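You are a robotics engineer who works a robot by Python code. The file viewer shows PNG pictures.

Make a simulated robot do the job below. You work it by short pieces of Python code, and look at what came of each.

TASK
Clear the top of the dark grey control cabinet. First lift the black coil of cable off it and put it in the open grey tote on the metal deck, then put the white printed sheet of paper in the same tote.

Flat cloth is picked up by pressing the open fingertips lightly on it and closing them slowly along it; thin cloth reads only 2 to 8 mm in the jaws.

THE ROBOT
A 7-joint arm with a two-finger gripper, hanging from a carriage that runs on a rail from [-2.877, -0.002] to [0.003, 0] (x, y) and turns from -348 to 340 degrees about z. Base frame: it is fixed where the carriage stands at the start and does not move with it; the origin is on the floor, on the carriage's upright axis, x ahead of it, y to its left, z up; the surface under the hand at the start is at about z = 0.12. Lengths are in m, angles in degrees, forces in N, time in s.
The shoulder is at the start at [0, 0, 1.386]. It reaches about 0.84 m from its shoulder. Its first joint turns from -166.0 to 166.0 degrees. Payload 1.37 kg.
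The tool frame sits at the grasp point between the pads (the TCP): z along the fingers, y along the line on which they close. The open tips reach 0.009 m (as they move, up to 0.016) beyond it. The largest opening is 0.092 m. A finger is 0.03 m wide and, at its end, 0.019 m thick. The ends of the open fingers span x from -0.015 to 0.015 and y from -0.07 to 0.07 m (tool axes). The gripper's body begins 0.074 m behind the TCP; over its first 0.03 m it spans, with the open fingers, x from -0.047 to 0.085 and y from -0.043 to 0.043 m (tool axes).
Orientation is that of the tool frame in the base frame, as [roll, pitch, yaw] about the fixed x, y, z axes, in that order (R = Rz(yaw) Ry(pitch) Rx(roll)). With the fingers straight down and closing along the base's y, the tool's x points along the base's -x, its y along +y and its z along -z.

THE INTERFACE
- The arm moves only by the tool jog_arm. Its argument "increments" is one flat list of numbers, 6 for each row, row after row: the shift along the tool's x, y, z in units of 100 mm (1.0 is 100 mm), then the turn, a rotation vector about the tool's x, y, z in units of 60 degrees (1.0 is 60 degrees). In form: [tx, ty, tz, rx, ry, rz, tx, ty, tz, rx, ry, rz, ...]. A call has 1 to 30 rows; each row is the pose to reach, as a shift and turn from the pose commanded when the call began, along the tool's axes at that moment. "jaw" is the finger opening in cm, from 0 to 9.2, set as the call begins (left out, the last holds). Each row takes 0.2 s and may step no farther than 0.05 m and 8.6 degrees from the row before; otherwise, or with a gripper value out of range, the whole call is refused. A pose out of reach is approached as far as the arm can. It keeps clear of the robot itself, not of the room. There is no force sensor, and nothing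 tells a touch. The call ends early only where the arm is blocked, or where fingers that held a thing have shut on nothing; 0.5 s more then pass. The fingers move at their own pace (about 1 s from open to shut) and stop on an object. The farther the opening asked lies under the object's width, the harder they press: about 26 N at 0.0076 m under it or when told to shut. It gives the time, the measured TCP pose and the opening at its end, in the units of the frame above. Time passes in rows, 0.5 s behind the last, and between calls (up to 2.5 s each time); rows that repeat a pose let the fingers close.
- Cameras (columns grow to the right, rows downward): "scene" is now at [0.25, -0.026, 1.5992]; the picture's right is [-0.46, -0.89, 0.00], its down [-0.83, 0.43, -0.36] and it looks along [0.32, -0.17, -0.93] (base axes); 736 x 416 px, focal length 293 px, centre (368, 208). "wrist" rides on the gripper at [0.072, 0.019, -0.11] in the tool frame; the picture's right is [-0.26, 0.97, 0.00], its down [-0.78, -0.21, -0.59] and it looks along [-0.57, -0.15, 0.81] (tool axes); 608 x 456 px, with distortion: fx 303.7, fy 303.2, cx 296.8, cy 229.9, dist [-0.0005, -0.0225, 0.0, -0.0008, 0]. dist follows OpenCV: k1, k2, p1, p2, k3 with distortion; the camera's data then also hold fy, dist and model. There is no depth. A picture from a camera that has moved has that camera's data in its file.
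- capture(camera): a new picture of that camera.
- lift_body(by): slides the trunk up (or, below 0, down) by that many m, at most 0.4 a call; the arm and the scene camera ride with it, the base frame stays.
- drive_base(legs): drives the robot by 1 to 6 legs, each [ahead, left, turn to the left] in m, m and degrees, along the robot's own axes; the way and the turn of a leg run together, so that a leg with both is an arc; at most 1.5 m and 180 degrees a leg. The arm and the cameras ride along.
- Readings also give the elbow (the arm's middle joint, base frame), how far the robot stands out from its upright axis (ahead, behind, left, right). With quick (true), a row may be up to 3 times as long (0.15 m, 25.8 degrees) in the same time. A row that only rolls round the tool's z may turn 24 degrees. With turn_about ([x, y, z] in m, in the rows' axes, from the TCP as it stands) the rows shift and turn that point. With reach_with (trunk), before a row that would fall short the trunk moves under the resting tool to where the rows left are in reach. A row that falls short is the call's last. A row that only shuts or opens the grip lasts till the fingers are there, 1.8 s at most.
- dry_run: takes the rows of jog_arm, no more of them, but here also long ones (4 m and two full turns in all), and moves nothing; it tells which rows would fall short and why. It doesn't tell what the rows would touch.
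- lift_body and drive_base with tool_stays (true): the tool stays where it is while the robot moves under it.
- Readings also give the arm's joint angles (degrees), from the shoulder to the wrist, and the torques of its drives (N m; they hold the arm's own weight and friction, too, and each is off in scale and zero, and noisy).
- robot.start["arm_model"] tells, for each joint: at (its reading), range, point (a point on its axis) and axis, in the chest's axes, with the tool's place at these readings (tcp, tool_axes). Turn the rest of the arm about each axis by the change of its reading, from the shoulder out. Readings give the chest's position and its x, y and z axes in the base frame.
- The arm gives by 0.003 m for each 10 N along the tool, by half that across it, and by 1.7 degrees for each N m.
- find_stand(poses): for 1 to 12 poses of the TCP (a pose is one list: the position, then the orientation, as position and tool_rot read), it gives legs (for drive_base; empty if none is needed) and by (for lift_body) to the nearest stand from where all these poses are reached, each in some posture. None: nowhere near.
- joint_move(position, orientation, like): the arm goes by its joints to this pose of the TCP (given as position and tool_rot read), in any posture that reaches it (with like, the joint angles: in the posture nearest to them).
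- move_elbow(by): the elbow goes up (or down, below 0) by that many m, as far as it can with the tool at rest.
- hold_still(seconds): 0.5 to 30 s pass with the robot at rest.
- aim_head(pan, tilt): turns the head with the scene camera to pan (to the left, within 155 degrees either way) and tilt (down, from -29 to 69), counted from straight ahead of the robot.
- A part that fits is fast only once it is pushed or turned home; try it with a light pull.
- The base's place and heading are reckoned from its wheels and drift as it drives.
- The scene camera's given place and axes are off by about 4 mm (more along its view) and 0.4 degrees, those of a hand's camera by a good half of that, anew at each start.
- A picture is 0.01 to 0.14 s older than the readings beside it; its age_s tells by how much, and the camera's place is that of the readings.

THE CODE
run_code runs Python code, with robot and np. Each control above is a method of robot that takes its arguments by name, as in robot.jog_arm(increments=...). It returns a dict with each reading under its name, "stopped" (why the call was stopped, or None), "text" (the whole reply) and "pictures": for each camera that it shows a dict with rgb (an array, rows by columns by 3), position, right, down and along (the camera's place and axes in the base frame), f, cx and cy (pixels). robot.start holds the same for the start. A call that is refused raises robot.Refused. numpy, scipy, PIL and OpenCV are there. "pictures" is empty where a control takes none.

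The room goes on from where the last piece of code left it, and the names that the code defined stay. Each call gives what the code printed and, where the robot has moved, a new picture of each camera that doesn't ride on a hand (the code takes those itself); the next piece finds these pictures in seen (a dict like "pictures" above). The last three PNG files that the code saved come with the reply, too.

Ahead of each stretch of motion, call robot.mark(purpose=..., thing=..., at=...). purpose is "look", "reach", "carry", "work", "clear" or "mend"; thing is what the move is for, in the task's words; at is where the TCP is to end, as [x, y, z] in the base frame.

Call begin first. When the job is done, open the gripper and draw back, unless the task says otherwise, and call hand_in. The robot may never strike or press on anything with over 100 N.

Request:
begin()

```text
The code runs in /workdir/runs/start0.
clock: 0.0
position: [0.3553, 0.0851, 1.0774]
tool_rot: [-180.0, 0.1, 179.9]
gripper_width: 0.0914
joint angles: [-23.1, -27.9, 91.0, 52.1, 0.0, -115.2, 23.1]
joint torques: [0.05, 8.26, 12.76, 5.21, -0.74, -0.05, -0.02]
elbow: [0.0724, 0.0325, 1.2064]
trunk travel left (down, up): [-0.424, 0.236]
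robot x, y, heading: [-0.0028, 0.0006, -0.0]
stands out: [0.402, 0.147, 0.188, 0.13]
chest position: [-0.0006, 0.0008, 1.3861]
chest axes: [[1.0, 0.0, 0.0], [0.0, 1.0, 0.0], [0.0, 0.0, 1.0]]
head pan, tilt: [-27.4, 68.8]
at 0 s; pictures: scene
```

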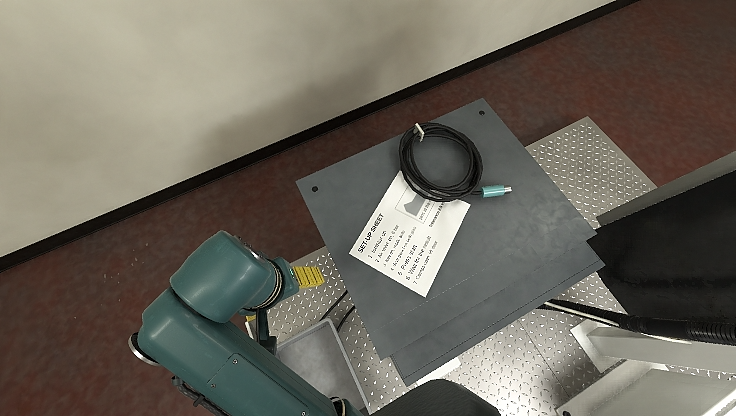

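```python
from PIL import Image
import cv2, json
print({k:v for k,v in robot.start.items() if k not in('pictures',)})
s=robot.capture(camera='scene'); w=robot.capture(camera='wrist')
def info(p): return {k:v for k,v in p.items() if k!='rgb'}
print(info(s['pictures']['scene'])); print(info(w['pictures']['wrist']))
S0=s['pictures']['scene'];W0=w['pictures']['wrist']
def save(p,name,sc=2,box=None):
    im=Image.fromarray(p['rgb'] if isinstance(p,dict) else p)
    if box: im=im.crop(box)
    im=im.resize((int(im.width*sc),int(im.height*sc)),Image.LANCZOS); im.save(name)
save(S0,'s.png',2);save(W0,'w.png',2)
```

```text
{'stopped': None, 'text': 'clock: 0.0\nposition: [0.3553, 0.0851, 1.0774]\ntool_rot: [-180.0, 0.1, 179.9]\ngripper_width: 0.0914\njoint angles: [-23.1, -27.9, 91.0, 52.1, 0.0, -115.2, 23.1]\njoint torques: [0.05, 8.26, 12.76, 5.21, -0.74, -0.05, -0.02]\nelbow: [0.0724, 0.0325, 1.2064]\ntrunk travel left (down, up): [-0.424, 0.236]\nrobot x, y, heading: [-0.0028, 0.0006, -0.0]\nstands out: [0.402, 0.147, 0.188, 0.13]\nchest position: [-0.0006, 0.0008, 1.3861]\nchest axes: [[1.0, 0.0, 0.0], [0.0, 1.0, 0.0], [0.0, 0.0, 1.0]]\nhead pan, tilt: [-27.4, 68.8]', 'clock': 0.0, 'position': [0.3553, 0.0851, 1.0774], 'tool_rot': [-180.0, 0.1, 179.9], 'gripper_width': 0.0914, 'joint angles': [-23.1, -27.9, 91.0, 52.1, 0.0, -115.2, 23.1], 'joint torques': [0.05, 8.26, 12.76, 5.21, -0.74, -0.05, -0.02], 'elbow': [0.0724, 0.0325, 1.2064], 'trunk travel left (down, up)': [-0.424, 0.236], 'robot x, y, heading': [-0.0028, 0.0006, -0.0], 'stands out': [0.402, 0.147, 0.188, 0.13], 'chest position': [-0.0006, 0.0008, 1.3861], 'chest axes': [[1.0, 0.0, 0.0], [0.0, 1.0, 0.0], [0.0, 0.0, 1.0]], 'head pan, tilt': [-27.4, 68.8], 'arm_model': {'at': [-23.08, -27.9, 90.98, 52.08, 0.0, -115.17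, 23.08], 'range': [[-164.0, 164.0], [-66.0, 124.0], [-26.0, 95.0], [2.0, 147.0], [-164.0, 164.0], [-115.0, 115.0], [-172.0, 172.0]], 'point': [[0.0, 0.0, 0.0983], [0.0, 0.0, 0.0], [-0.0671, -0.0286, -0.1377], [0.0754, 0.0321, -0.1771], [0.1667, 0.071, -0.1692], [0.3553, 0.0857, -0.0849], [0.3552, 0.0857, -0.1549]], 'axis': [[0.0, 0.0, -1.0], [0.392, -0.9199, 0.0], [0.392, -0.9199, 0.0], [0.392, -0.9199, 0.0], [0.8326, 0.3548, 0.4252], [0.392, -0.92, 0.0], [-0.0001, -0.0001, -1.0]], 'slides': [False, False, False, False, False, False, False], 'tcp': [0.3552, 0.0857, -0.3079], 'tool_axes': [[-1.0, 0.0, 0.0001], [0.0, 1.0, -0.0001], [-0.0001, -0.0001, -1.0]]}}
{'position': array([ 0.25  , -0.026 ,  1.5992]), 'right': array([-0.4595, -0.8882,  0.    ]), 'down': array([-0.8278,  0.4283, -0.3624]), 'along': array([ 0.3218, -0.1665, -0.932 ]), 'f': 293.4, 'cx': 368.0, 'cy': 208.0, 'age_s': 0.053}
{'position': array([0.2839, 0.1037, 1.1887]), 'right': array([2.610e-01, 9.654e-01, 3.000e-04]), 'down': array([ 0.7802, -0.2111,  0.5888]), 'along': array([ 0.5685, -0.1534, -0.8083]), 'f': 303.7, 'cx': 296.8, 'cy': 229.9, 'fy': 303.2, 'dist': array([-0.0005, -0.0225,  0.    , -0.0008,  0.    ]), 'model': 'radial', 'age_s': 0.03}
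at 0 s; pictures: s.png, w.png
```

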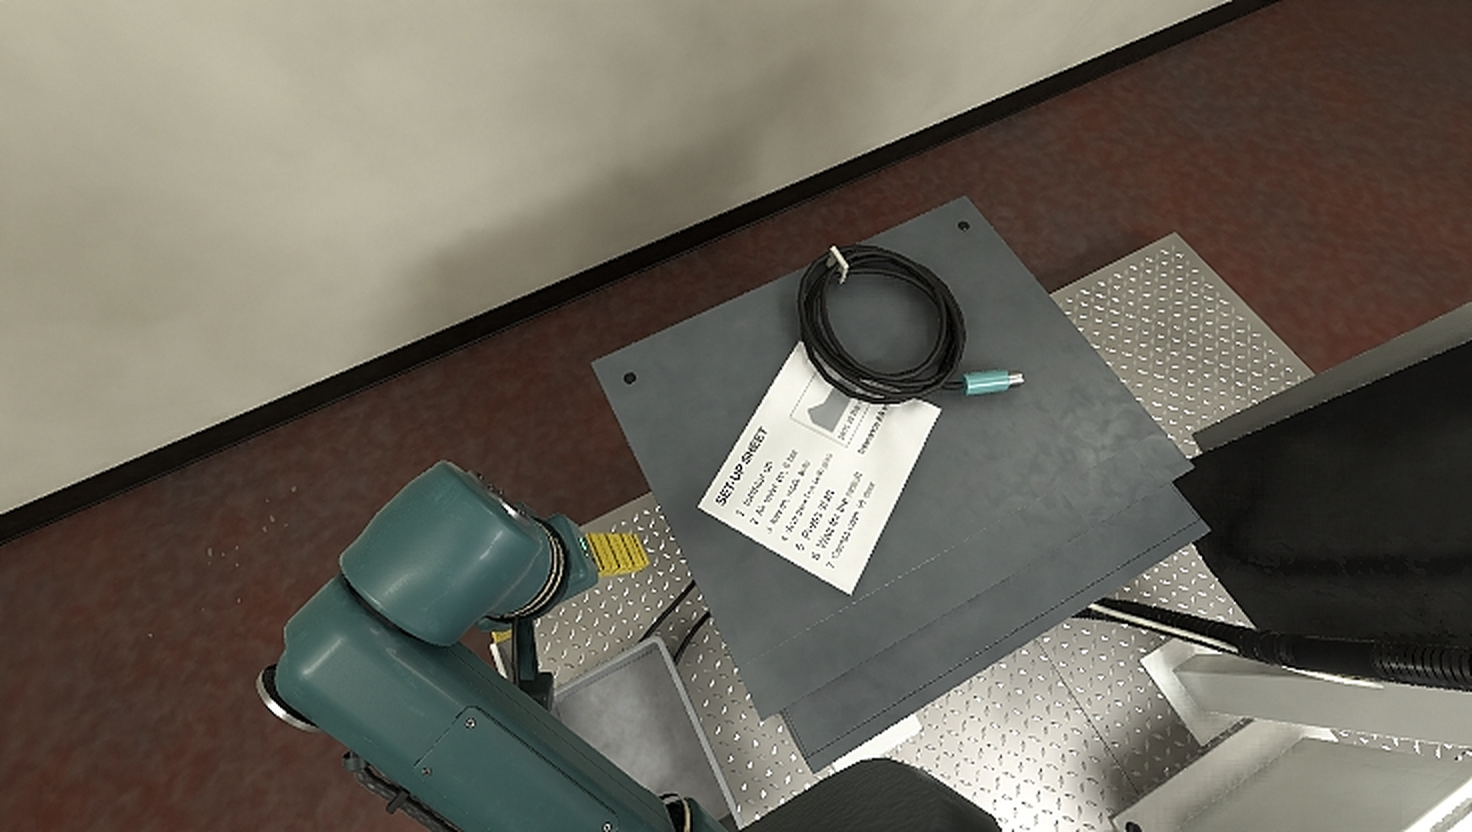

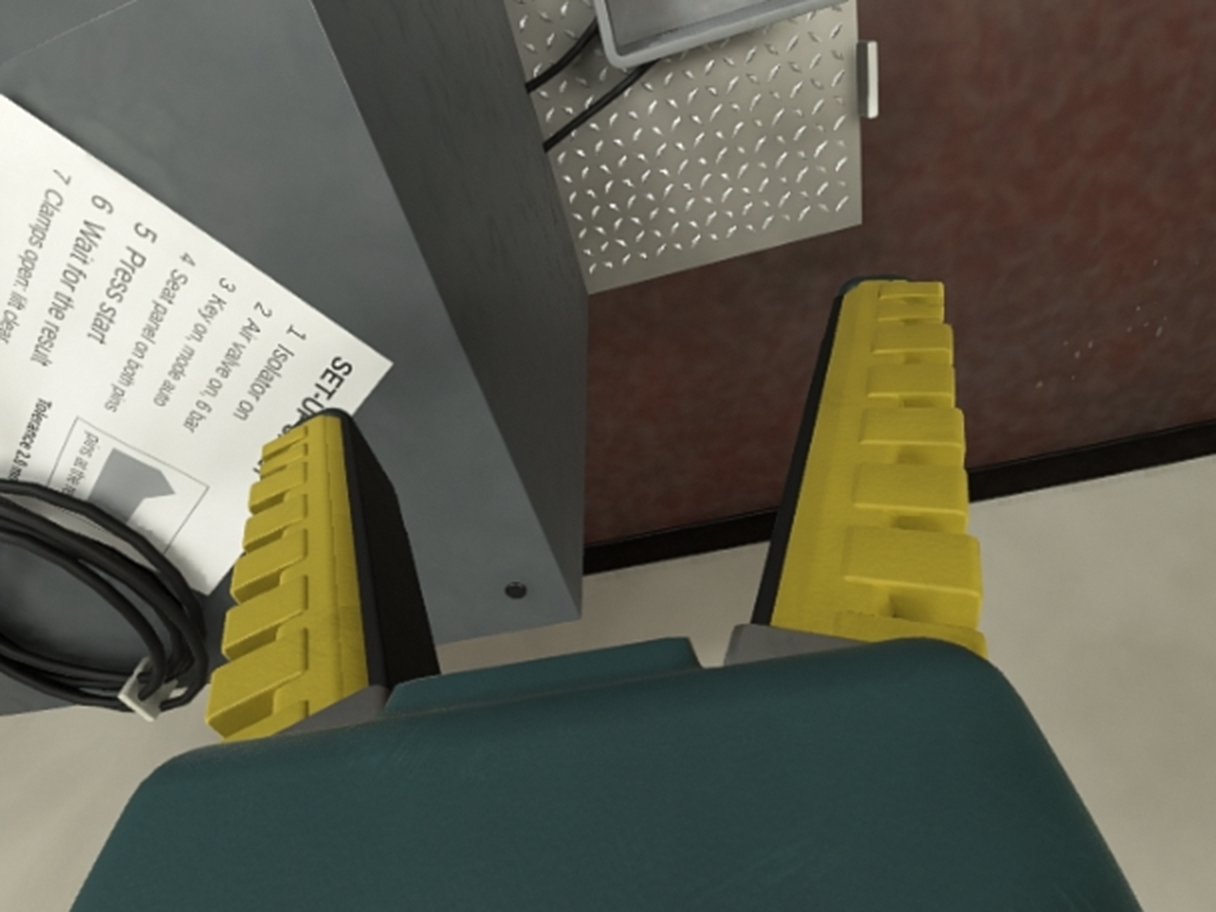

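```python
def ray(p,u,v):
    if 'dist' in p:
        K=np.array([[p['f'],0,p['cx']],[0,p['fy'],p['cy']],[0,0,1]])
        x,y=cv2.undistortPoints(np.array([[[u,v]]],float),K,np.array(p['dist']))[0,0]
    else: x=(u-p['cx'])/p['f'];y=(v-p['cy'])/p['f']
    d=np.array(p['along'])+x*np.array(p['right'])+y*np.array(p['down'])
    return np.array(p['position']),d/np.linalg.norm(d)
def tri(*obs):
    A=np.zeros((3,3));b=np.zeros(3);rs=[ray(*o) for o in obs]
    for o,d in rs:
        M=np.eye(3)-np.outer(d,d);A+=M;b+=M@o
    X=np.linalg.solve(A,b)
    return X.round(4),[round(float(np.linalg.norm(np.cross(X-o,d))),4) for o,d in rs]
def onz(p,u,v,z):
    o,d=ray(p,u,v);return (o+d*(z-o[2])/d[2]).round(4)
def proj(p,X):
    r=np.array(X)-p['position'];z=r@p['along'];x=r@p['right']/z;y=r@p['down']/z
    if 'dist' in p:
        k1,k2,p1,p2,k3=p['dist'];r2=x*x+y*y;k=1+k1*r2+k2*r2*r2
        x,y=x*k+2*p1*x*y+p2*(r2+2*x*x),y*k+p1*(r2+2*y*y)+2*p2*x*y
    return np.array([p['cx']+p['f']*x,p['cy']+p.get('fy',p['f'])*y])
for n,a,b in [('corner',(592,362),(580,617)),('bolt',(629.5,378),(515,590)),('p1',(698,505),(393,363)),('p2',(801,342),(207,595)),('tote',(657,636),(612,66))]:
    print(n,tri((S0,a[0]/2,a[1]/2),(W0,b[0]/2,b[1]/2)))
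save(S0,'s.png',6,(330,100,540,310))
save(S0,'s2.png',5,(220,230,480,416))
```

```text
corner (array([ 0.6752, -0.015 ,  0.8524]), [0.0012, 0.0012])
bolt (array([ 0.624 , -0.053 ,  0.8585]), [0.0001, 0.0001])
p1 (array([ 0.4196, -0.06  ,  0.8508]), [0.0018, 0.0018])
p2 (array([ 0.5625, -0.2914,  0.8616]), [0.0001, 0.0001])
tote (array([0.3376, 0.114 , 0.2869]), [0.0025, 0.0025])
at 0 s; pictures: s.png, s2.png
```

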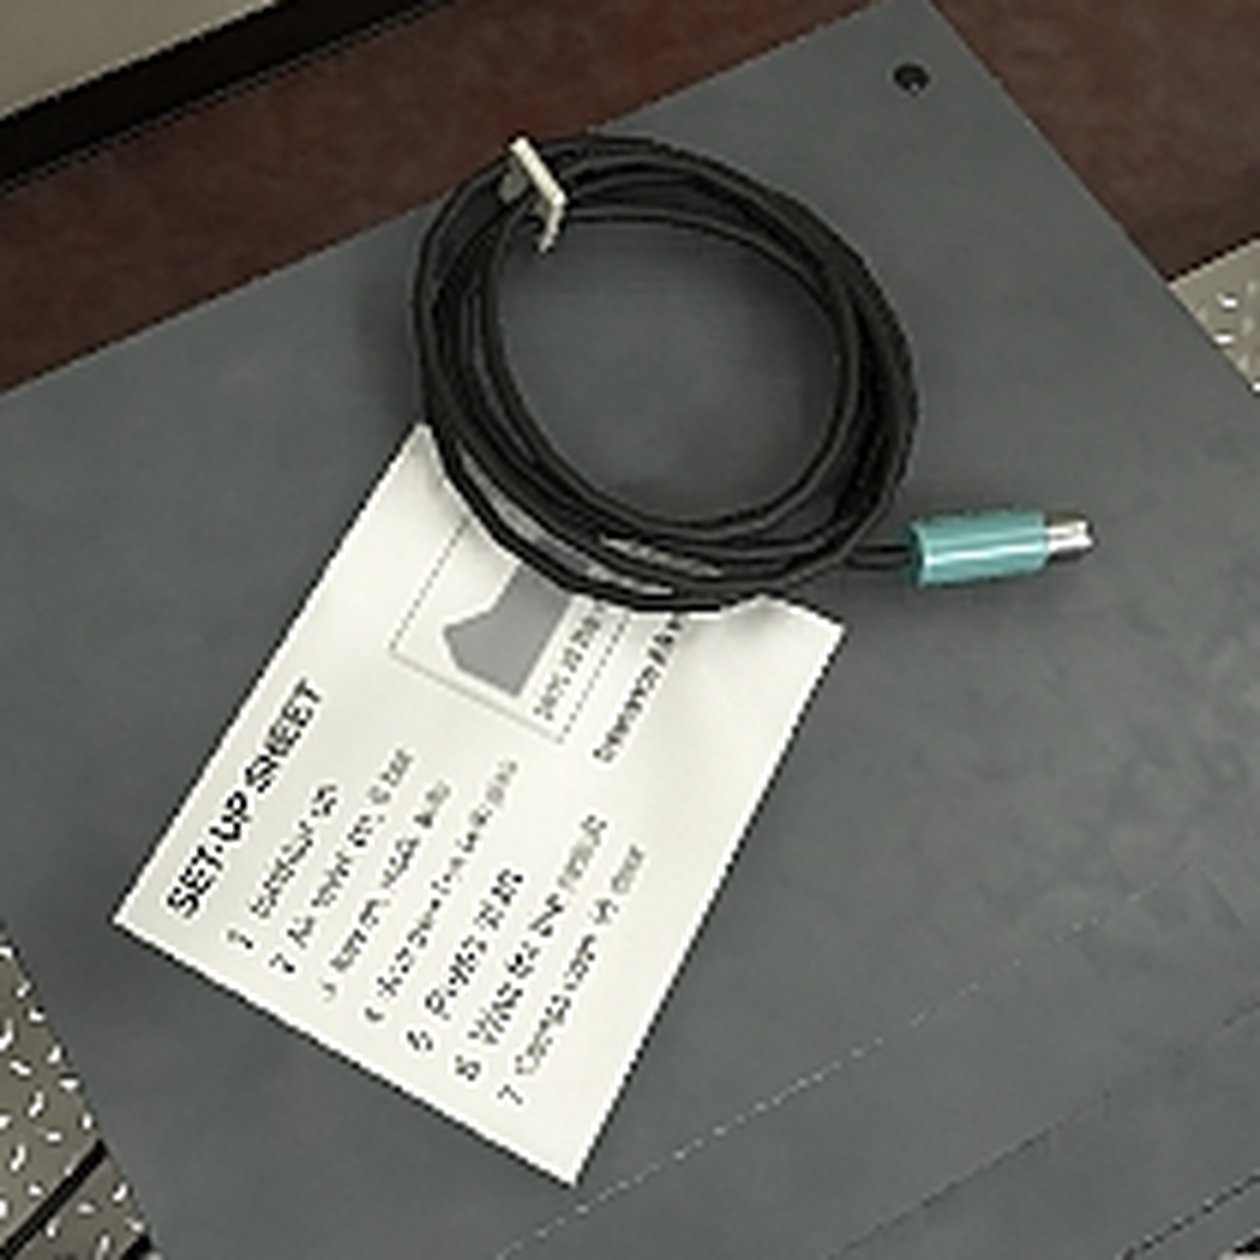

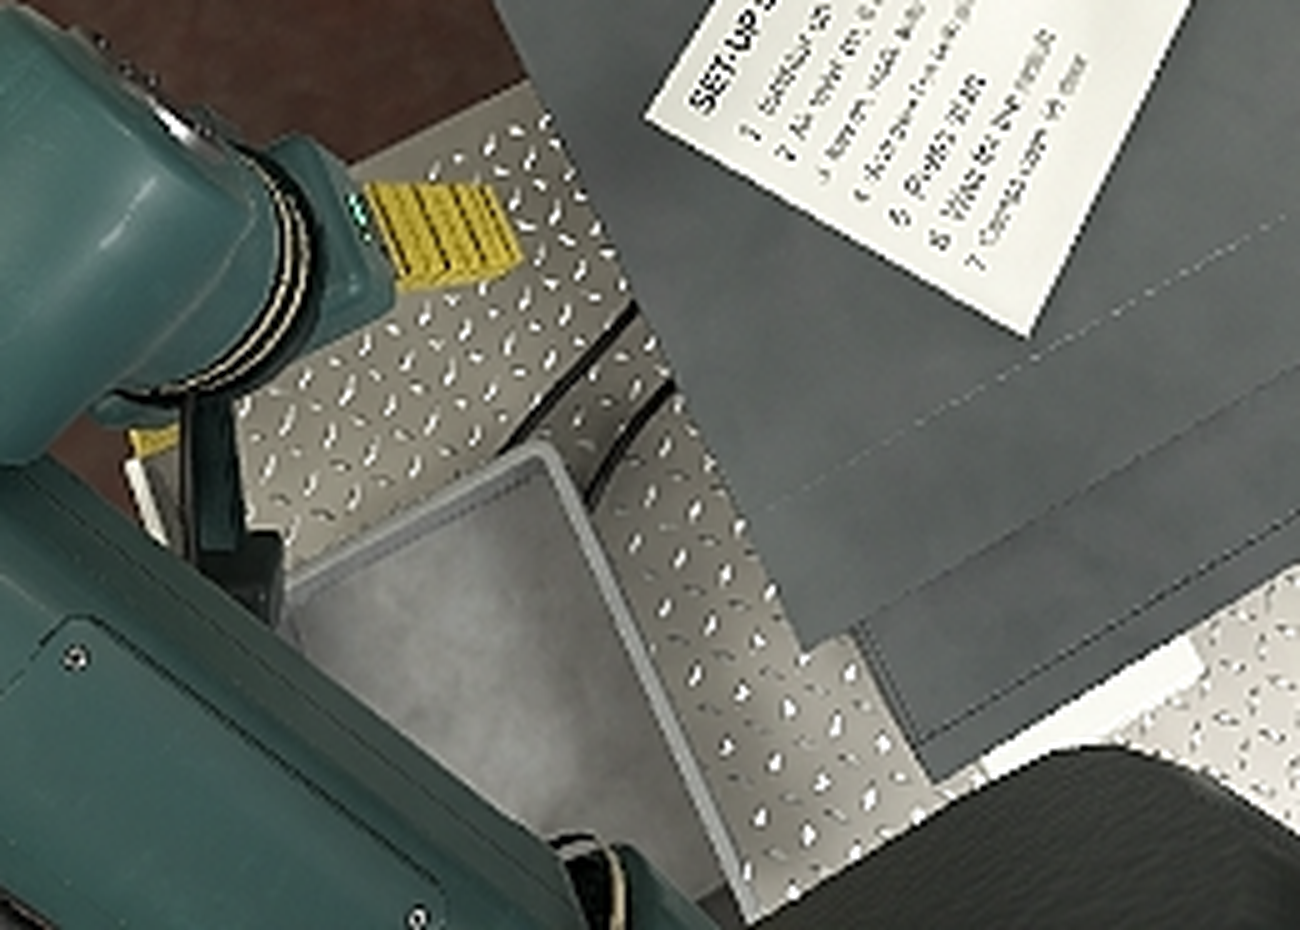

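```python
Z=0.855
def c6(u,v): return (330+u/6-0.42,100+v/6-0.42)
for n,a in dict(c1=(592,362),c2=(966,196),c3=(1194,467),c4=(761,720),c5=(813,772),c6=(1210,531)).items(): print(n,onz(S0,a[0]/2,a[1]/2,Z))
P={}
for n,a in dict(p1=(113,918),p2=(422,424),p3=(846,627),p4=(575,1185)).items(): P[n]=onz(S0,*c6(*a),Z);print(n,P[n])
print([np.linalg.norm(P[a]-P[b]) for a,b in [('p1','p2'),('p2','p3'),('p3','p4'),('p4','p1')]])
for n,a in dict(l=(412,310),li=(497,310),t=(620,135),ti=(620,222),r=(918,400),ri=(838,380),b=(670,610),bi=(680,522),plug0=(915,555),plug1=(1090,535),tie=(540,175)).items(): print(n,onz(S0,*c6(*a),Z+0.02))
def c5(u,v): return (220+u/5-.4,230+v/5-.4)
for n,a in dict(t1=(545,440),t2=(755,915),t3=(290,580)).items(): print(n,onz(S0,*c5(*a),0.287))
for a in [(612,66),(595,0),(845,0)]: print(onz(W0,a[0]/2,a[1]/2,0.287))
for a in [(588,294),(861,224),(856,0),(505,0)]: print('deck',onz(W0,a[0]/2,a[1]/2,0.12))
print(tri((S0,*c6(520,142)),(W0,152/2,720/2)),tri((S0,*c6(562,200)),(W0,120/2,695/2)))
save(W0,'w.png',6,(0,200,160,380))
```

```text
c1 [ 0.673 -0.016  0.855]
c2 [ 0.6726 -0.6572  0.855 ]
c3 [ 0.166  -0.6613  0.855 ]
c4 [ 0.1658 -0.0143  0.855 ]
c5 [ 0.0945 -0.041   0.855 ]
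c6 [ 0.093  -0.6196  0.855 ]
p1 [ 0.4209 -0.0578  0.855 ]
p2 [ 0.568  -0.2935  0.855 ]
p3 [ 0.3882 -0.4135  0.855 ]
p4 [ 0.2361 -0.1762  0.855 ]
[np.float64(0.2778361027656413), np.float64(0.2161666949370323), np.float64(0.2818611360226876), np.float64(0.21947573897813852)]
l [ 0.6151 -0.3124  0.875 ]
li [ 0.5965 -0.3485  0.875 ]
t [ 0.6556 -0.4543  0.875 ]
ti [ 0.6119 -0.427   0.875 ]
r [ 0.464  -0.4984  0.875 ]
ri [ 0.49   -0.4713  0.875 ]
b [ 0.4273 -0.3381  0.875 ]
bi [ 0.4619 -0.3655  0.875 ]
plug0 [ 0.3993 -0.4507  0.875 ]
plug1 [ 0.371 -0.527  0.875]
tie [ 0.6534 -0.4066  0.875 ]
t1 [0.3413 0.1126 0.287 ]
t2 [-0.0375  0.1117  0.287 ]
t3 [0.3395 0.3408 0.287 ]
[0.3351 0.1143 0.287 ]
[0.2645 0.1113 0.287 ]
[0.3397 0.4004 0.287 ]
deck [ 0.6728 -0.0115  0.12  ]
deck [0.6746 0.47   0.12  ]
deck [0.3538 0.4706 0.12  ]
deck [ 0.2276 -0.0097  0.12  ]
(array([ 0.6595, -0.3955,  0.8993]), [0.0011, 0.0011]) (array([ 0.621 , -0.3962,  0.8995]), [0.0018, 0.0018])
at 0 s; pictures: w.png
```

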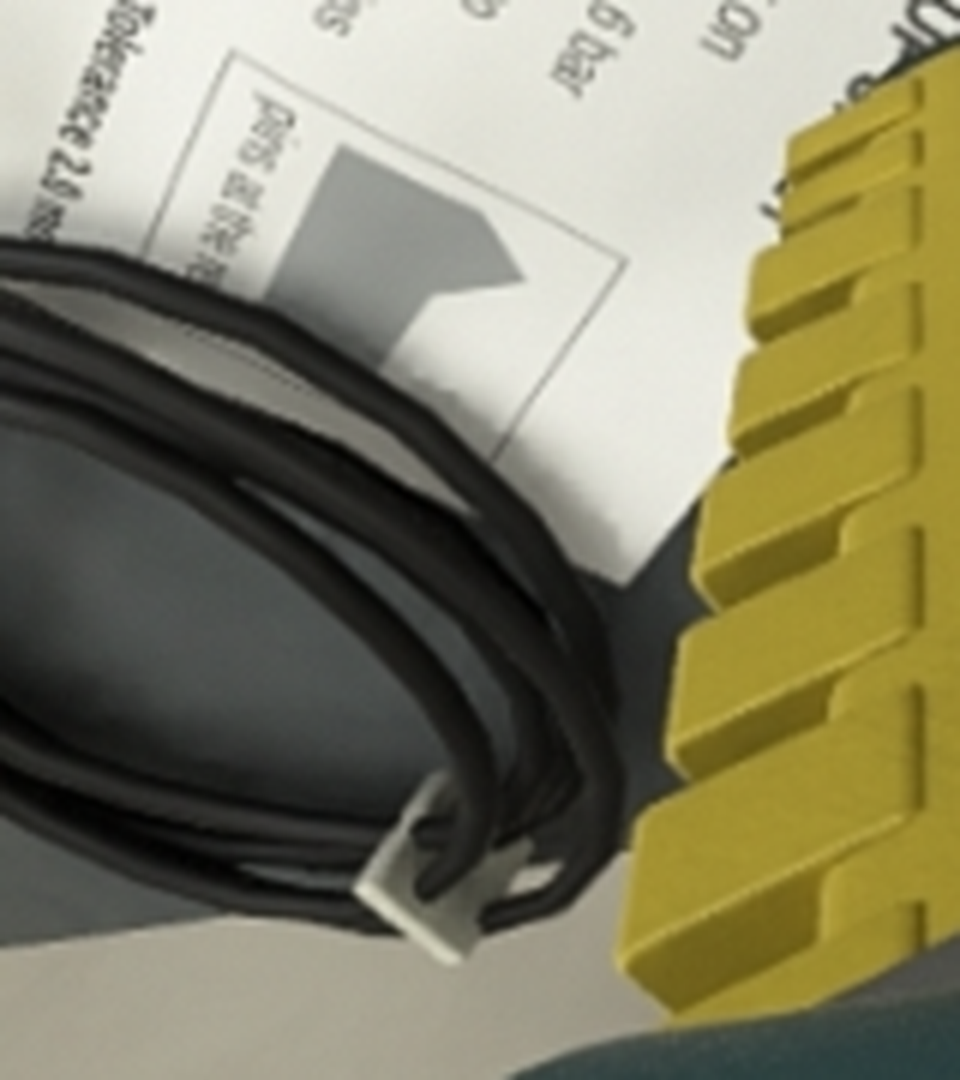

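```python
from scipy.spatial.transform import Rotation as Ro
from scipy.optimize import least_squares, minimize
AM=robot.start['arm_model'];q0=np.array(AM['at']);RNG=np.array(AM['range'])
def fk(q):
    R=np.eye(3);t=np.zeros(3);pts=[]
    for i in range(7):
        p=np.array(AM['point'][i]);a=np.array(AM['axis'][i]);a=a/np.linalg.norm(a)
        pts.append(R@p+t)
        Ri=Ro.from_rotvec(a*np.radians(q[i]-q0[i])).as_matrix()
        t=R@(p-Ri@p)+t;R=R@Ri
    return R@np.array(AM['tcp'])+t,R@np.array(AM['tool_axes']).T,np.array(pts)
best=max(((np.linalg.norm(fk([0,0,a,b,0,0,0])[2][5]),a,b) for a in range(-26,30,2) for b in range(2,40,2)));print(best)
print(fk([0,0,0,0,0,0,0]))
def Rdown(xaz,tilt=0,taz=0):
    # tool x azimuth; fingers lean by tilt toward azimuth taz
    a=np.radians(xaz);x=np.array([np.cos(a),np.sin(a),0]);z=np.array([0,0,-1.]);R=np.c_[x,np.cross(z,x),z]
    b=np.radians(taz);ax=np.cross(z,[np.cos(b),np.sin(b),0])
    return Ro.from_rotvec(ax*np.radians(tilt)).as_matrix()@R
def eul(R): return Ro.from_matrix(R).as_euler('xyz',degrees=True).round(2).tolist()
for p,R in [([0.465,-0.345,0.876],Rdown(233)),([0.445,-0.405,0.876],Rdown(90)),([0.445,-0.405,0.876],Rdown(270)),([0.463,-0.462,0.876],Rdown(125)),([0.09,0.27,0.15],Rdown(90)),([0.09,0.27,0.18],Rdown(90)),([0.03,0.2,0.15],Rdown(135))]:
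    print(p,robot.find_stand(poses=[list(p)+eul(R)])['text'])
print(onz(S0,*c5(715,890),0.125),onz(S0,*c5(535,480),0.125),onz(S0,*c5(300,600),0.125))
save(W0,'w.png',6,(250,0,450,90))
```

```text
(np.float64(0.611991528595525), -12, 20)
(array([-4.55837310e-05, -6.04072893e-02, -8.26052316e-01]), array([[-1.00000000e+00, -5.58565948e-05,  4.33390204e-05],
       [-5.58704206e-05,  1.00000000e+00, -8.82790923e-05],
       [-4.33340881e-05, -8.82815126e-05, -1.00000001e+00]]), array([[ 0.00000000e+00,  0.00000000e+00,  9.83000000e-02],
       [ 0.00000000e+00,  0.00000000e+00,  0.00000000e+00],
       [-2.86951207e-05, -5.94059052e-06, -1.55825733e-01],
       [ 3.49662792e-02, -2.77263985e-05, -3.11769477e-01],
       [-7.55688447e-05, -3.35026266e-05, -4.04954126e-01],
       [ 1.22669361e-05, -6.04457965e-02, -6.03052302e-01],
       [-6.75137461e-05, -6.04090834e-02, -6.73052318e-01]]))
[0.465, -0.345, 0.876] legs: []
by: -0.3
[0.445, -0.405, 0.876] legs: None
by: None
[0.445, -0.405, 0.876] legs: None
by: None
[0.463, -0.462, 0.876] legs: None
by: None
[0.09, 0.27, 0.15] legs: None
by: None
[0.09, 0.27, 0.18] legs: None
by: None
[0.03, 0.2, 0.15] legs: None
by: None
[-0.0413  0.1506  0.125 ] [0.325  0.1526 0.125 ] [0.3309 0.384  0.125 ]
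at 0 s; pictures: scene, w.png
```

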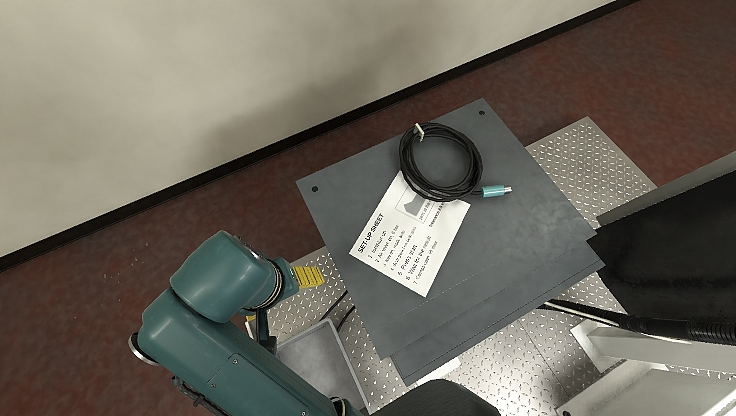

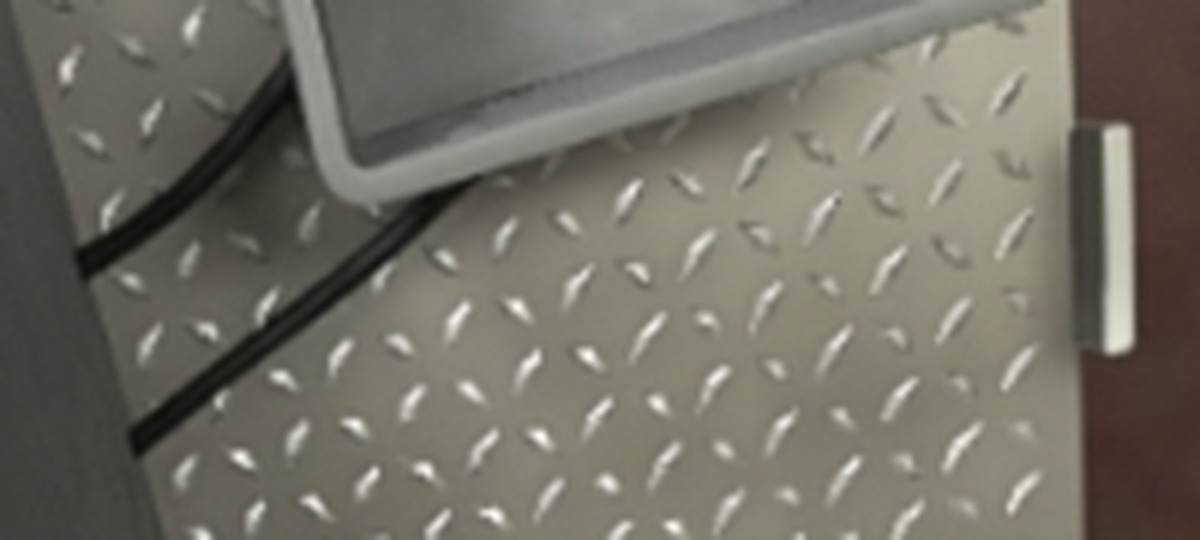

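```python
from scipy.spatial.transform import Slerp
from scipy.interpolate import CubicSpline, PchipInterpolator
last=robot.start
def pose(r=None):
    r=r or last
    return np.array(r['position']),Ro.from_euler('xyz',r['tool_rot'],degrees=True).as_matrix()
def torows(ps,base=None):
    p0,R0=base or pose();out=[]
    for p,R in ps:
        out+=list(R0.T@(np.array(p)-p0)/0.1)+list(np.degrees(Ro.from_matrix(R0.T@R).as_rotvec())/60)
    return [float(x) for x in out]
def path(wps,dp=0.04,da=7.5,base=None,ease=True):
    ps=[base or pose()]+[(np.array(p,float),R) for p,R in wps]
    c=[0]
    for a,b in zip(ps[:-1],ps[1:]):
        c.append(c[-1]+max(np.linalg.norm(a[0]-b[0])/dp,np.degrees(Ro.from_matrix(a[1].T@b[1]).magnitude())/da,1e-3))
    c=np.array(c);f=PchipInterpolator(c,np.array([p for p,_ in ps]));sl=Slerp(c,Ro.from_matrix([R for _,R in ps]))
    n=int(np.ceil(c[-1]))
    w=np.ones(n)
    if ease and n>=2: w=np.r_[0.5,np.ones(n-1),0.5]
    s=np.minimum(np.cumsum(w)/w.sum()*c[-1],c[-1])
    return [(f(x),sl(x).as_matrix()) for x in s]
def show(r): print({k:r.get(k) for k in ['stopped','clock','position','tool_rot','gripper_width','joint angles','joint torques','elbow','chest position']})
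def jog(ps,base=None,**k):
    global last
    last=robot.jog_arm(increments=torows(ps,base),**k);show(last);return last
def ik(p,R,zc,qi,xy=(0,0)):
    def f(q):
        t,Rq,_=fk(q);return np.r_[(t+[xy[0],xy[1],zc]-p)*1000,np.degrees(Ro.from_matrix(R.T@Rq).as_rotvec())*5,0.01*(q-qi)]
    r=least_squares(f,np.clip(qi,RNG[:,0]+.1,RNG[:,1]-.1),bounds=(RNG[:,0],RNG[:,1]))
    return r.x.round(1),round(float(np.linalg.norm(r.fun[:6])),1)
ps=path([([0.46,-0.23,1.14],Rdown(95,5,-28))])
print(len(ps),robot.dry_run(increments=torows(ps))['text'])
q=q0
for p,R in ps: q,e=ik(p,R,1.386,q);print(q,e)
for zc in(1.25,1.2,1.15): print(ik(np.array([0.536,-0.305,0.876]),Rdown(5,10,-30),zc,q))
```

```text
13 every row is in reach
[-2.08e+01 -2.79e+01  9.14e+01  5.18e+01 -1.00e-01 -1.15e+02  2.44e+01] 0.0
[-1.65e+01 -2.68e+01  9.19e+01  5.07e+01 -1.00e-01 -1.15e+02  2.72e+01] 0.0
[ -12.3  -25.    92.    49.2   -0.2 -115.    30. ] 0.0
[  -8.1  -22.4   91.5   47.6   -0.2 -115.    32.9] 0.0
[  -4.1  -19.1   90.6   45.6   -0.2 -114.9   35.9] 0.0
[  -0.3  -15.3   89.3   43.3   -0.3 -114.7   39.2] 0.0
[   3.3  -10.9   87.5   40.7   -0.3 -114.4   42.6] 0.0
[   6.7   -6.    85.4   38.    -0.3 -113.9   46.2] 0.0
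[   9.9   -0.8   82.7   35.1   -0.4 -113.3   50.1] 0.0
[  12.9    4.9   79.5   32.1   -0.5 -112.4   54.2] 0.0
[  15.7   10.9   75.8   29.    -0.6 -111.3   58.4] 0.0
[  18.3   17.4   71.4   25.9   -0.7 -109.9   62.9] 0.0
[  19.5   20.8   69.    24.3   -0.8 -109.1   65.2] 0.0
(array([ 23.6,  54.3,  17.7,  15. ,  -1.1, -77.1, 151.5]), 0.0)
(array([ 23.6,  51.7,  27.6,  14.8,  -1.1, -84.1, 151.4]), 0.0)
(array([ 23.6,  52.7,  32.7,  14.6,  -1.1, -90.1, 151.3]), 0.0)
at 0 s; pictures: scene
```

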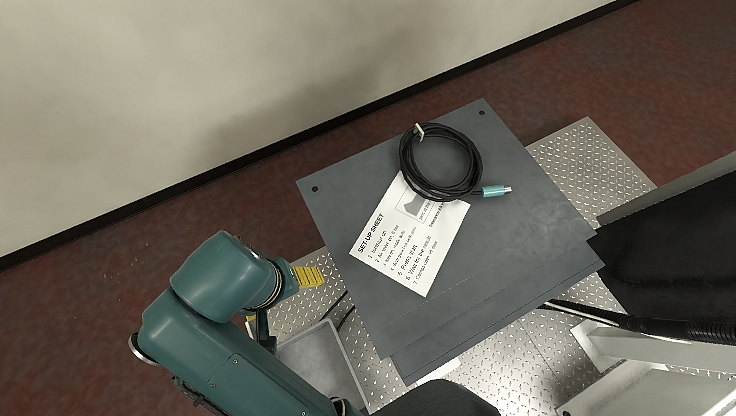

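```python
np.set_printoptions(suppress=True,precision=4)
robot.mark(purpose='reach',thing='black coil of cable',at=[0.46,-0.23,1.13])
jog(path([([0.46,-0.23,1.13],Rdown(95,5,-28))]),jaw=7.5)
def cap(c): return robot.capture(camera=c)['pictures'][c]
W1=cap('wrist')
robot.mark(purpose='look',thing='open grey tote',at=[0.46,-0.23,1.13])
last=robot.aim_head(pan=35,tilt=69)
S1=cap('scene');print(info(S1));print(info(W1))
save(S1,'s.png',2);save(W1,'w.png',2)
```

```text
{'stopped': None, 'clock': 3.2, 'position': [0.46, -0.2315, 1.1298], 'tool_rot': [175.9, 2.6, 95.1], 'gripper_width': 0.075, 'joint angles': [19.6, 20.3, 67.0, 26.0, -0.8, -108.5, 64.9], 'joint torques': [-0.55, 15.94, 12.71, 5.37, -0.73, 0.04, 0.03], 'elbow': [0.2031, -0.072, 1.2656], 'chest position': [-0.0006, 0.0007, 1.3861]}
{'position': array([0.2461, 0.0322, 1.5995]), 'right': array([ 0.5715, -0.8206,  0.    ]), 'down': array([-0.7648, -0.5326, -0.3624]), 'along': array([ 0.2974,  0.2071, -0.932 ]), 'f': 293.4, 'cx': 368.0, 'cy': 208.0, 'age_s': 0.042}
{'position': array([ 0.4641, -0.1535,  1.2397]), 'right': array([ 0.9819, -0.1716,  0.0799]), 'down': array([-0.1845, -0.7728,  0.6071]), 'along': array([-0.0424, -0.6109, -0.7905]), 'f': 303.7, 'cx': 296.8, 'cy': 229.9, 'fy': 303.2, 'dist': array([-0.0005, -0.0225,  0.    , -0.0008,  0.    ]), 'model': 'radial', 'age_s': 0.025}
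at 5 s; pictures: scene, s.png, w.png
```

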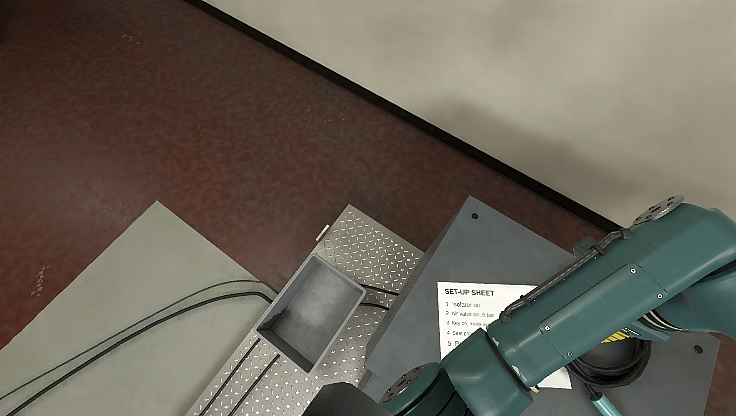

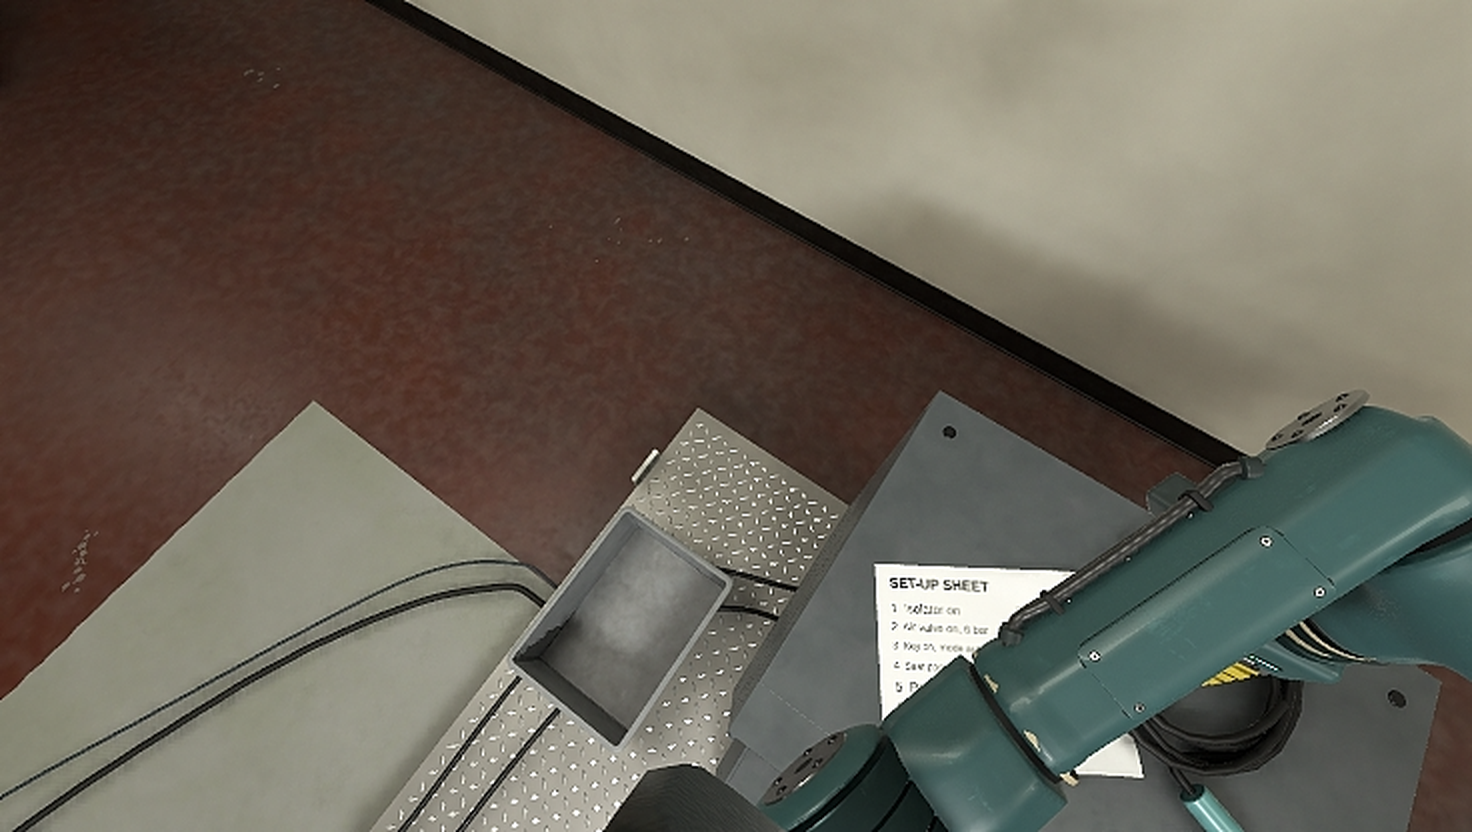

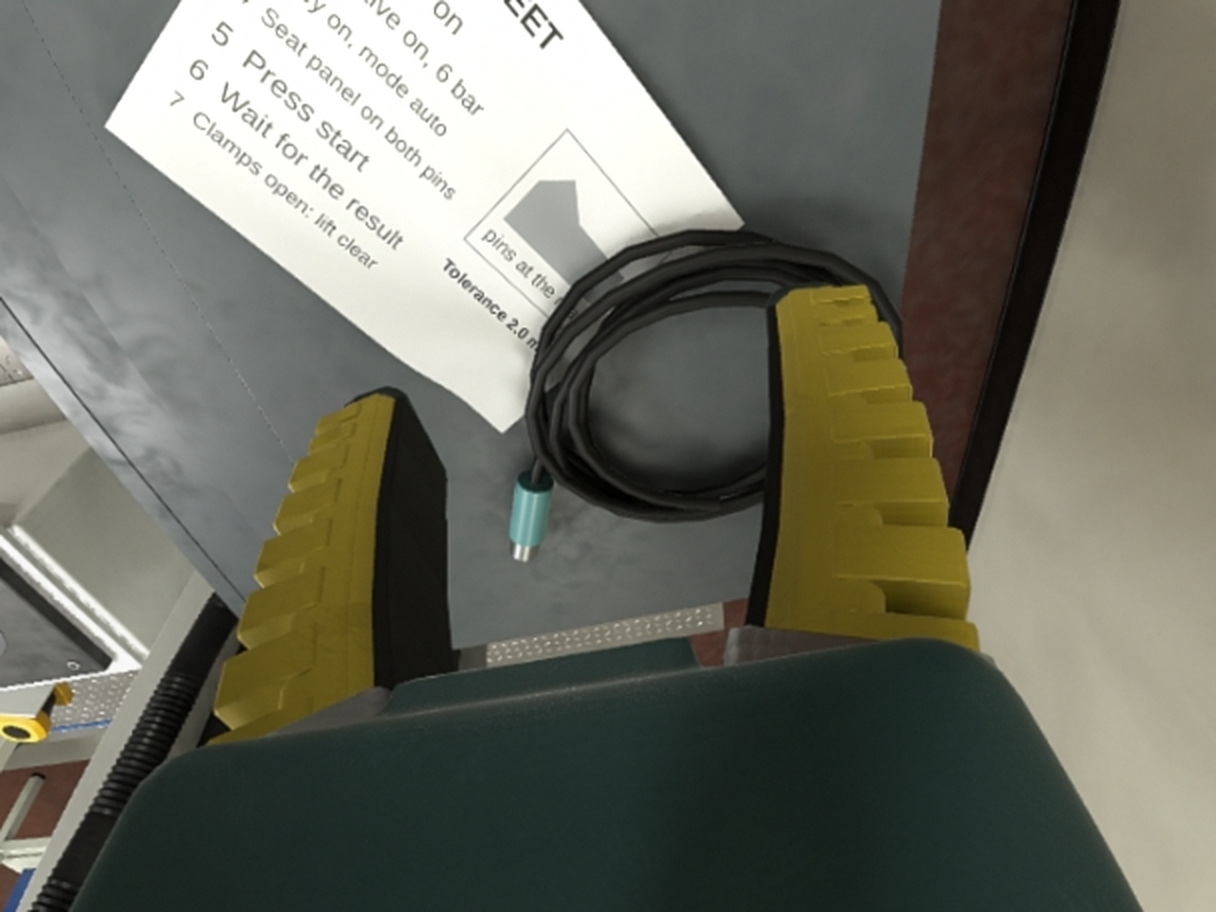

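```python
def projN(p,X):
    r=X-p['position'];z=r@p['along'];x=r@p['right']/z;y=r@p['down']/z
    if 'dist' in p:
        k1,k2,p1,p2,k3=p['dist'];r2=np.minimum(x*x+y*y,2.5);k=1+k1*r2+k2*r2*r2
        x,y=x*k+2*p1*x*y+p2*(r2+2*x*x),y*k+p1*(r2+2*y*y)+2*p2*x*y
    return np.where(z>0,p['cx']+p['f']*x,-1),p['cy']+p.get('fy',p['f'])*y
def ortho(p,z,x0,x1,y0,y1,res=0.0005,g=0.05,gain=1):
    xs=np.arange(x0,x1,res);ys=np.arange(y1,y0,-res);X,Y=np.meshgrid(xs,ys)
    u,v=projN(p,np.stack([X,Y,X*0+z],-1))
    im=cv2.remap(p['rgb'],u.astype('f'),v.astype('f'),cv2.INTER_CUBIC)
    im=(255*(im/255.)**(1/gain)).astype('uint8');o=im.copy()
    for x in np.arange(np.ceil(x0/g)*g,x1,g):
        c=int(round((x-x0)/res));cv2.line(o,(c,0),(c,len(ys)),(0,255,255),1)
        for t in(o,im):cv2.putText(t,'%.2f'%x,(c+2,12),0,.4,(255,80,80),1)
    for y in np.arange(np.ceil(y0/g)*g,y1,g):
        c=int(round((y1-y)/res));cv2.line(o,(0,c),(len(xs),c),(0,255,255),1)
        for t in(o,im):cv2.putText(t,'%.2f'%y,(2,c-2),0,.4,(255,80,80),1)
    return cv2.addWeighted(o,.35,im,.65,0)
save(ortho(S1,0.28,-0.12,0.42,-0.08,0.47,0.0006,gain=1.3),'a.png',1)
save(np.hstack([ortho(S0,0.875,0.33,0.7,-0.57,-0.24,gain=1.6),ortho(W1,0.875,0.33,0.7,-0.57,-0.24,gain=1.6)]),'b.png',1)
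save(S1,'c.png',7,(240,240,400,400))
print(tri((S0,*c6(575,1185)),(W1,105/2-.25,125/2-.25)))
print(tri((S0,*c6(846,627)),(W1,503/2-.25,432/2-.25),(S1,1144/2-.25,778/2-.25)))
def w6(u,v): return (u/6-.42,200+v/6-.42)
print(tri((W0,*w6(626,260)),(W1,567/2-.25,129/2-.25),(S0,*c6(388,655))))
print(tri((W0,*w6(626,260)),(W1,567/2-.25,129/2-.25)))
print(tri((W0,*w6(233,50)),(W1,464/2-.25,240/2-.25)))
```

```text
(array([ 0.2377, -0.1674,  0.878 ]), [0.0042, 0.0042])
(array([ 0.3849, -0.4006,  0.8734]), [0.003, 0.0043, 0.0018])
(array([ 0.4675, -0.2166,  0.865 ]), [0.0034, 0.0036, 0.0025])
(array([ 0.4664, -0.2151,  0.8654]), [0.0032, 0.0032])
(array([ 0.3944, -0.2616,  0.8656]), [0.0024, 0.0024])
at 5 s; pictures: a.png, b.png, c.png
```

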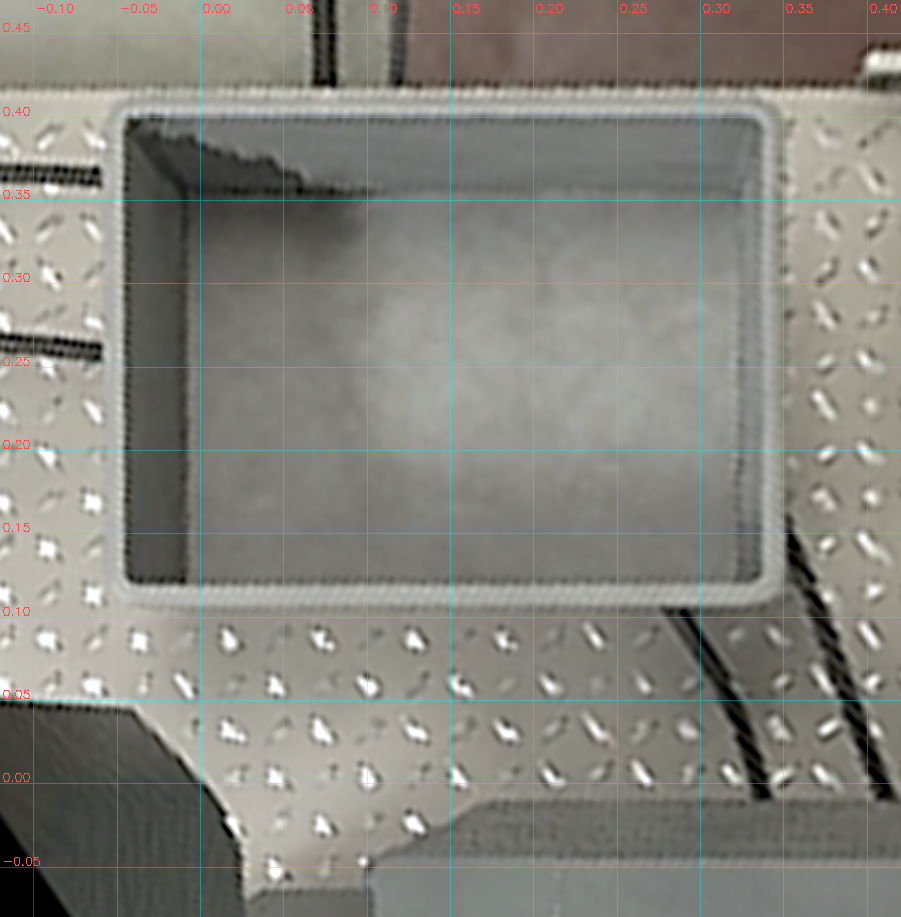

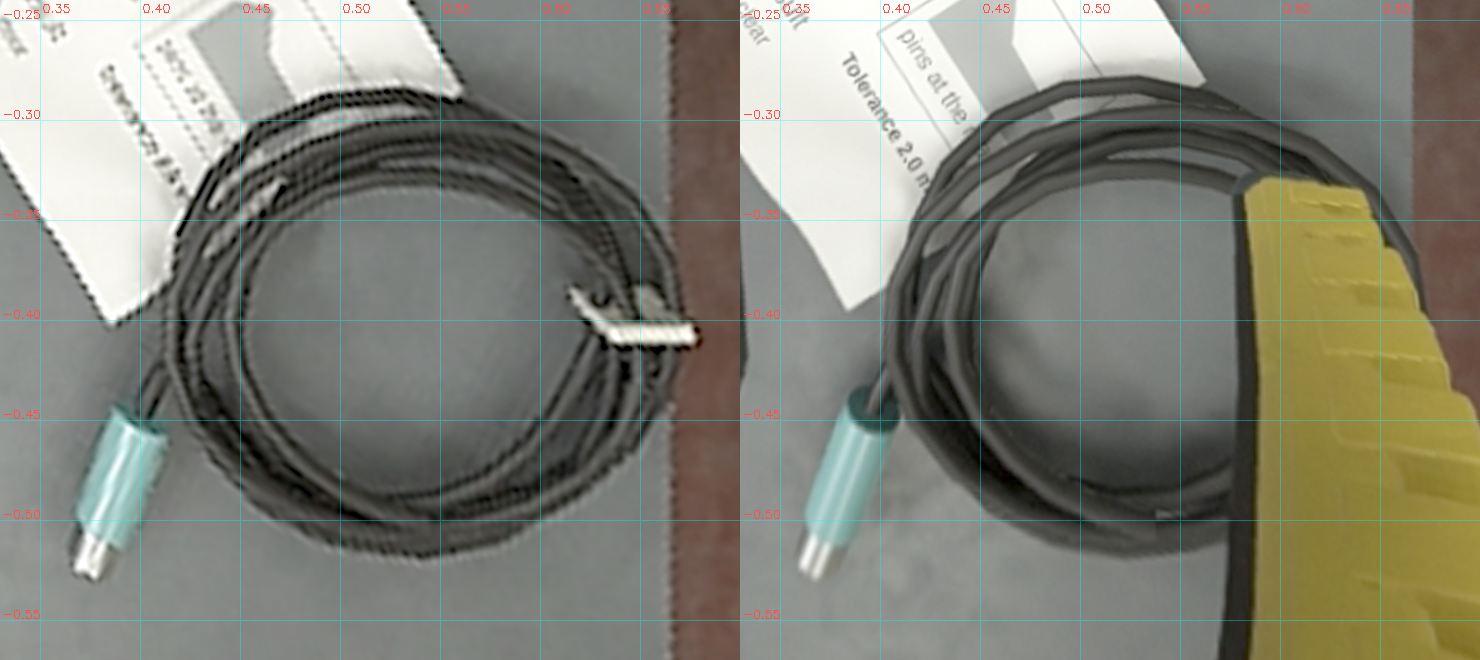

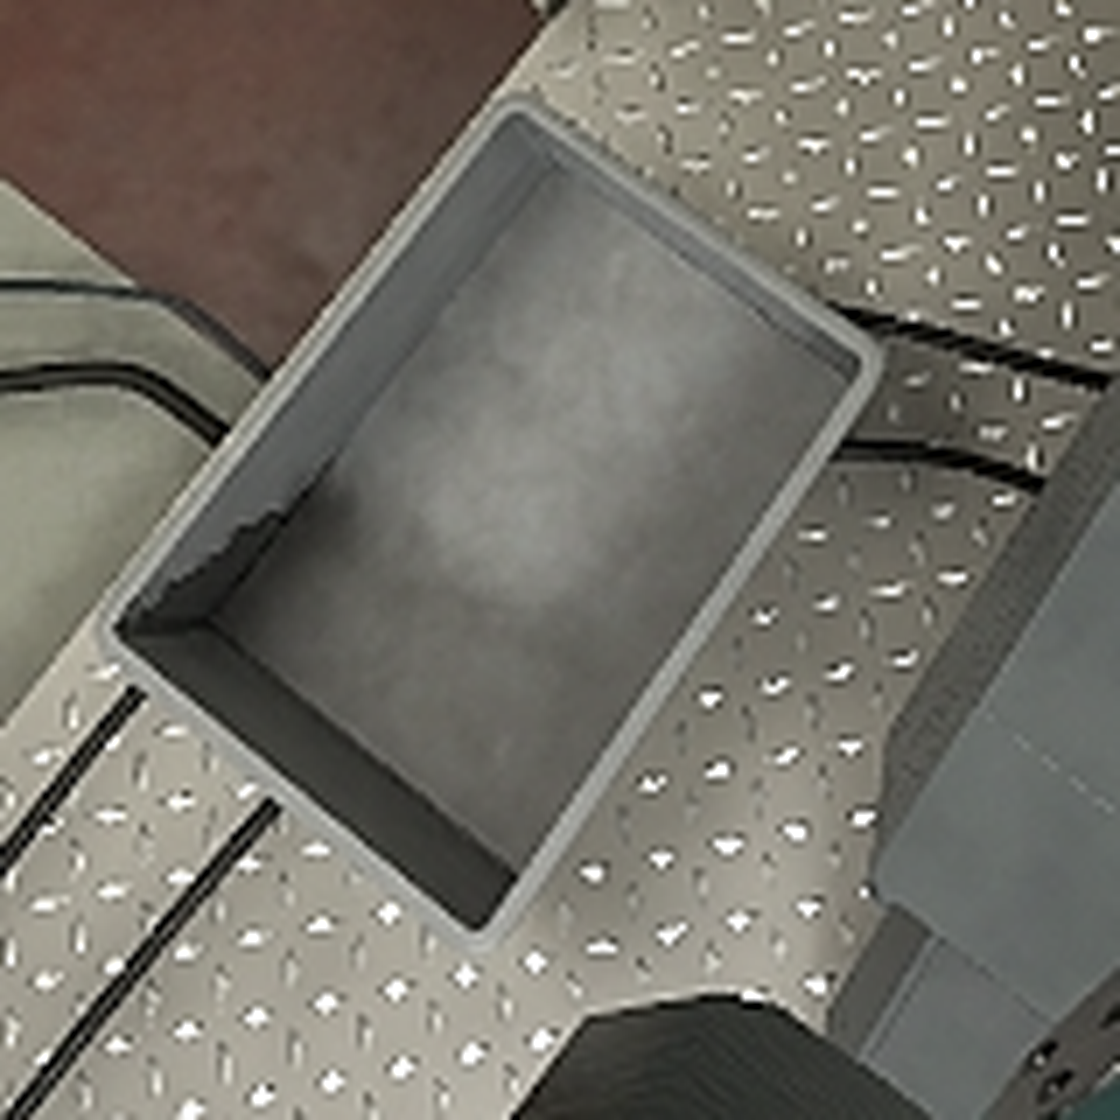

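```python
Rg=Rdown(5,8,-30)
ps=path([([0.53,-0.303,1.14],Rg)])
d=robot.dry_run(increments=torows(ps))['text'];print(d)
assert 'every row' in d
robot.mark(purpose='reach',thing='black coil of cable',at=[0.53,-0.303,0.95])
jog(ps,jaw=8.0)
W2=cap('wrist')
last=robot.lift_body(by=-0.19);show(last)
W3=cap('wrist');S3=cap('scene')
save(W2,'a.png',2);save(W3,'b.png',2)
```

```text
every row is in reach
{'stopped': None, 'clock': 8.2, 'position': [0.5304, -0.3014, 1.1376], 'tool_rot': [175.5, -6.8, 5.3], 'gripper_width': 0.081, 'joint angles': [23.7, 54.8, 34.7, 13.2, -0.7, -94.6, 151.2], 'joint torques': [0.31, 20.08, 13.47, 6.08, -0.81, 0.27, -0.05], 'elbow': [0.2614, -0.114, 1.33], 'chest position': [-0.0006, 0.0008, 1.3861]}
{'stopped': None, 'clock': 11.1, 'position': [0.5309, -0.3012, 0.9501], 'tool_rot': [175.4, -6.9, 5.4], 'gripper_width': 0.081, 'joint angles': [23.6, 54.1, 32.7, 17.3, -0.7, -95.8, 151.0], 'joint torques': [-0.05, 20.25, 13.55, 6.19, -0.82, 0.27, 0.0], 'elbow': [0.2587, -0.1129, 1.1322], 'chest position': [-0.0005, 0.0003, 1.1981]}
at 11 s; pictures: scene, a.png, b.png
```

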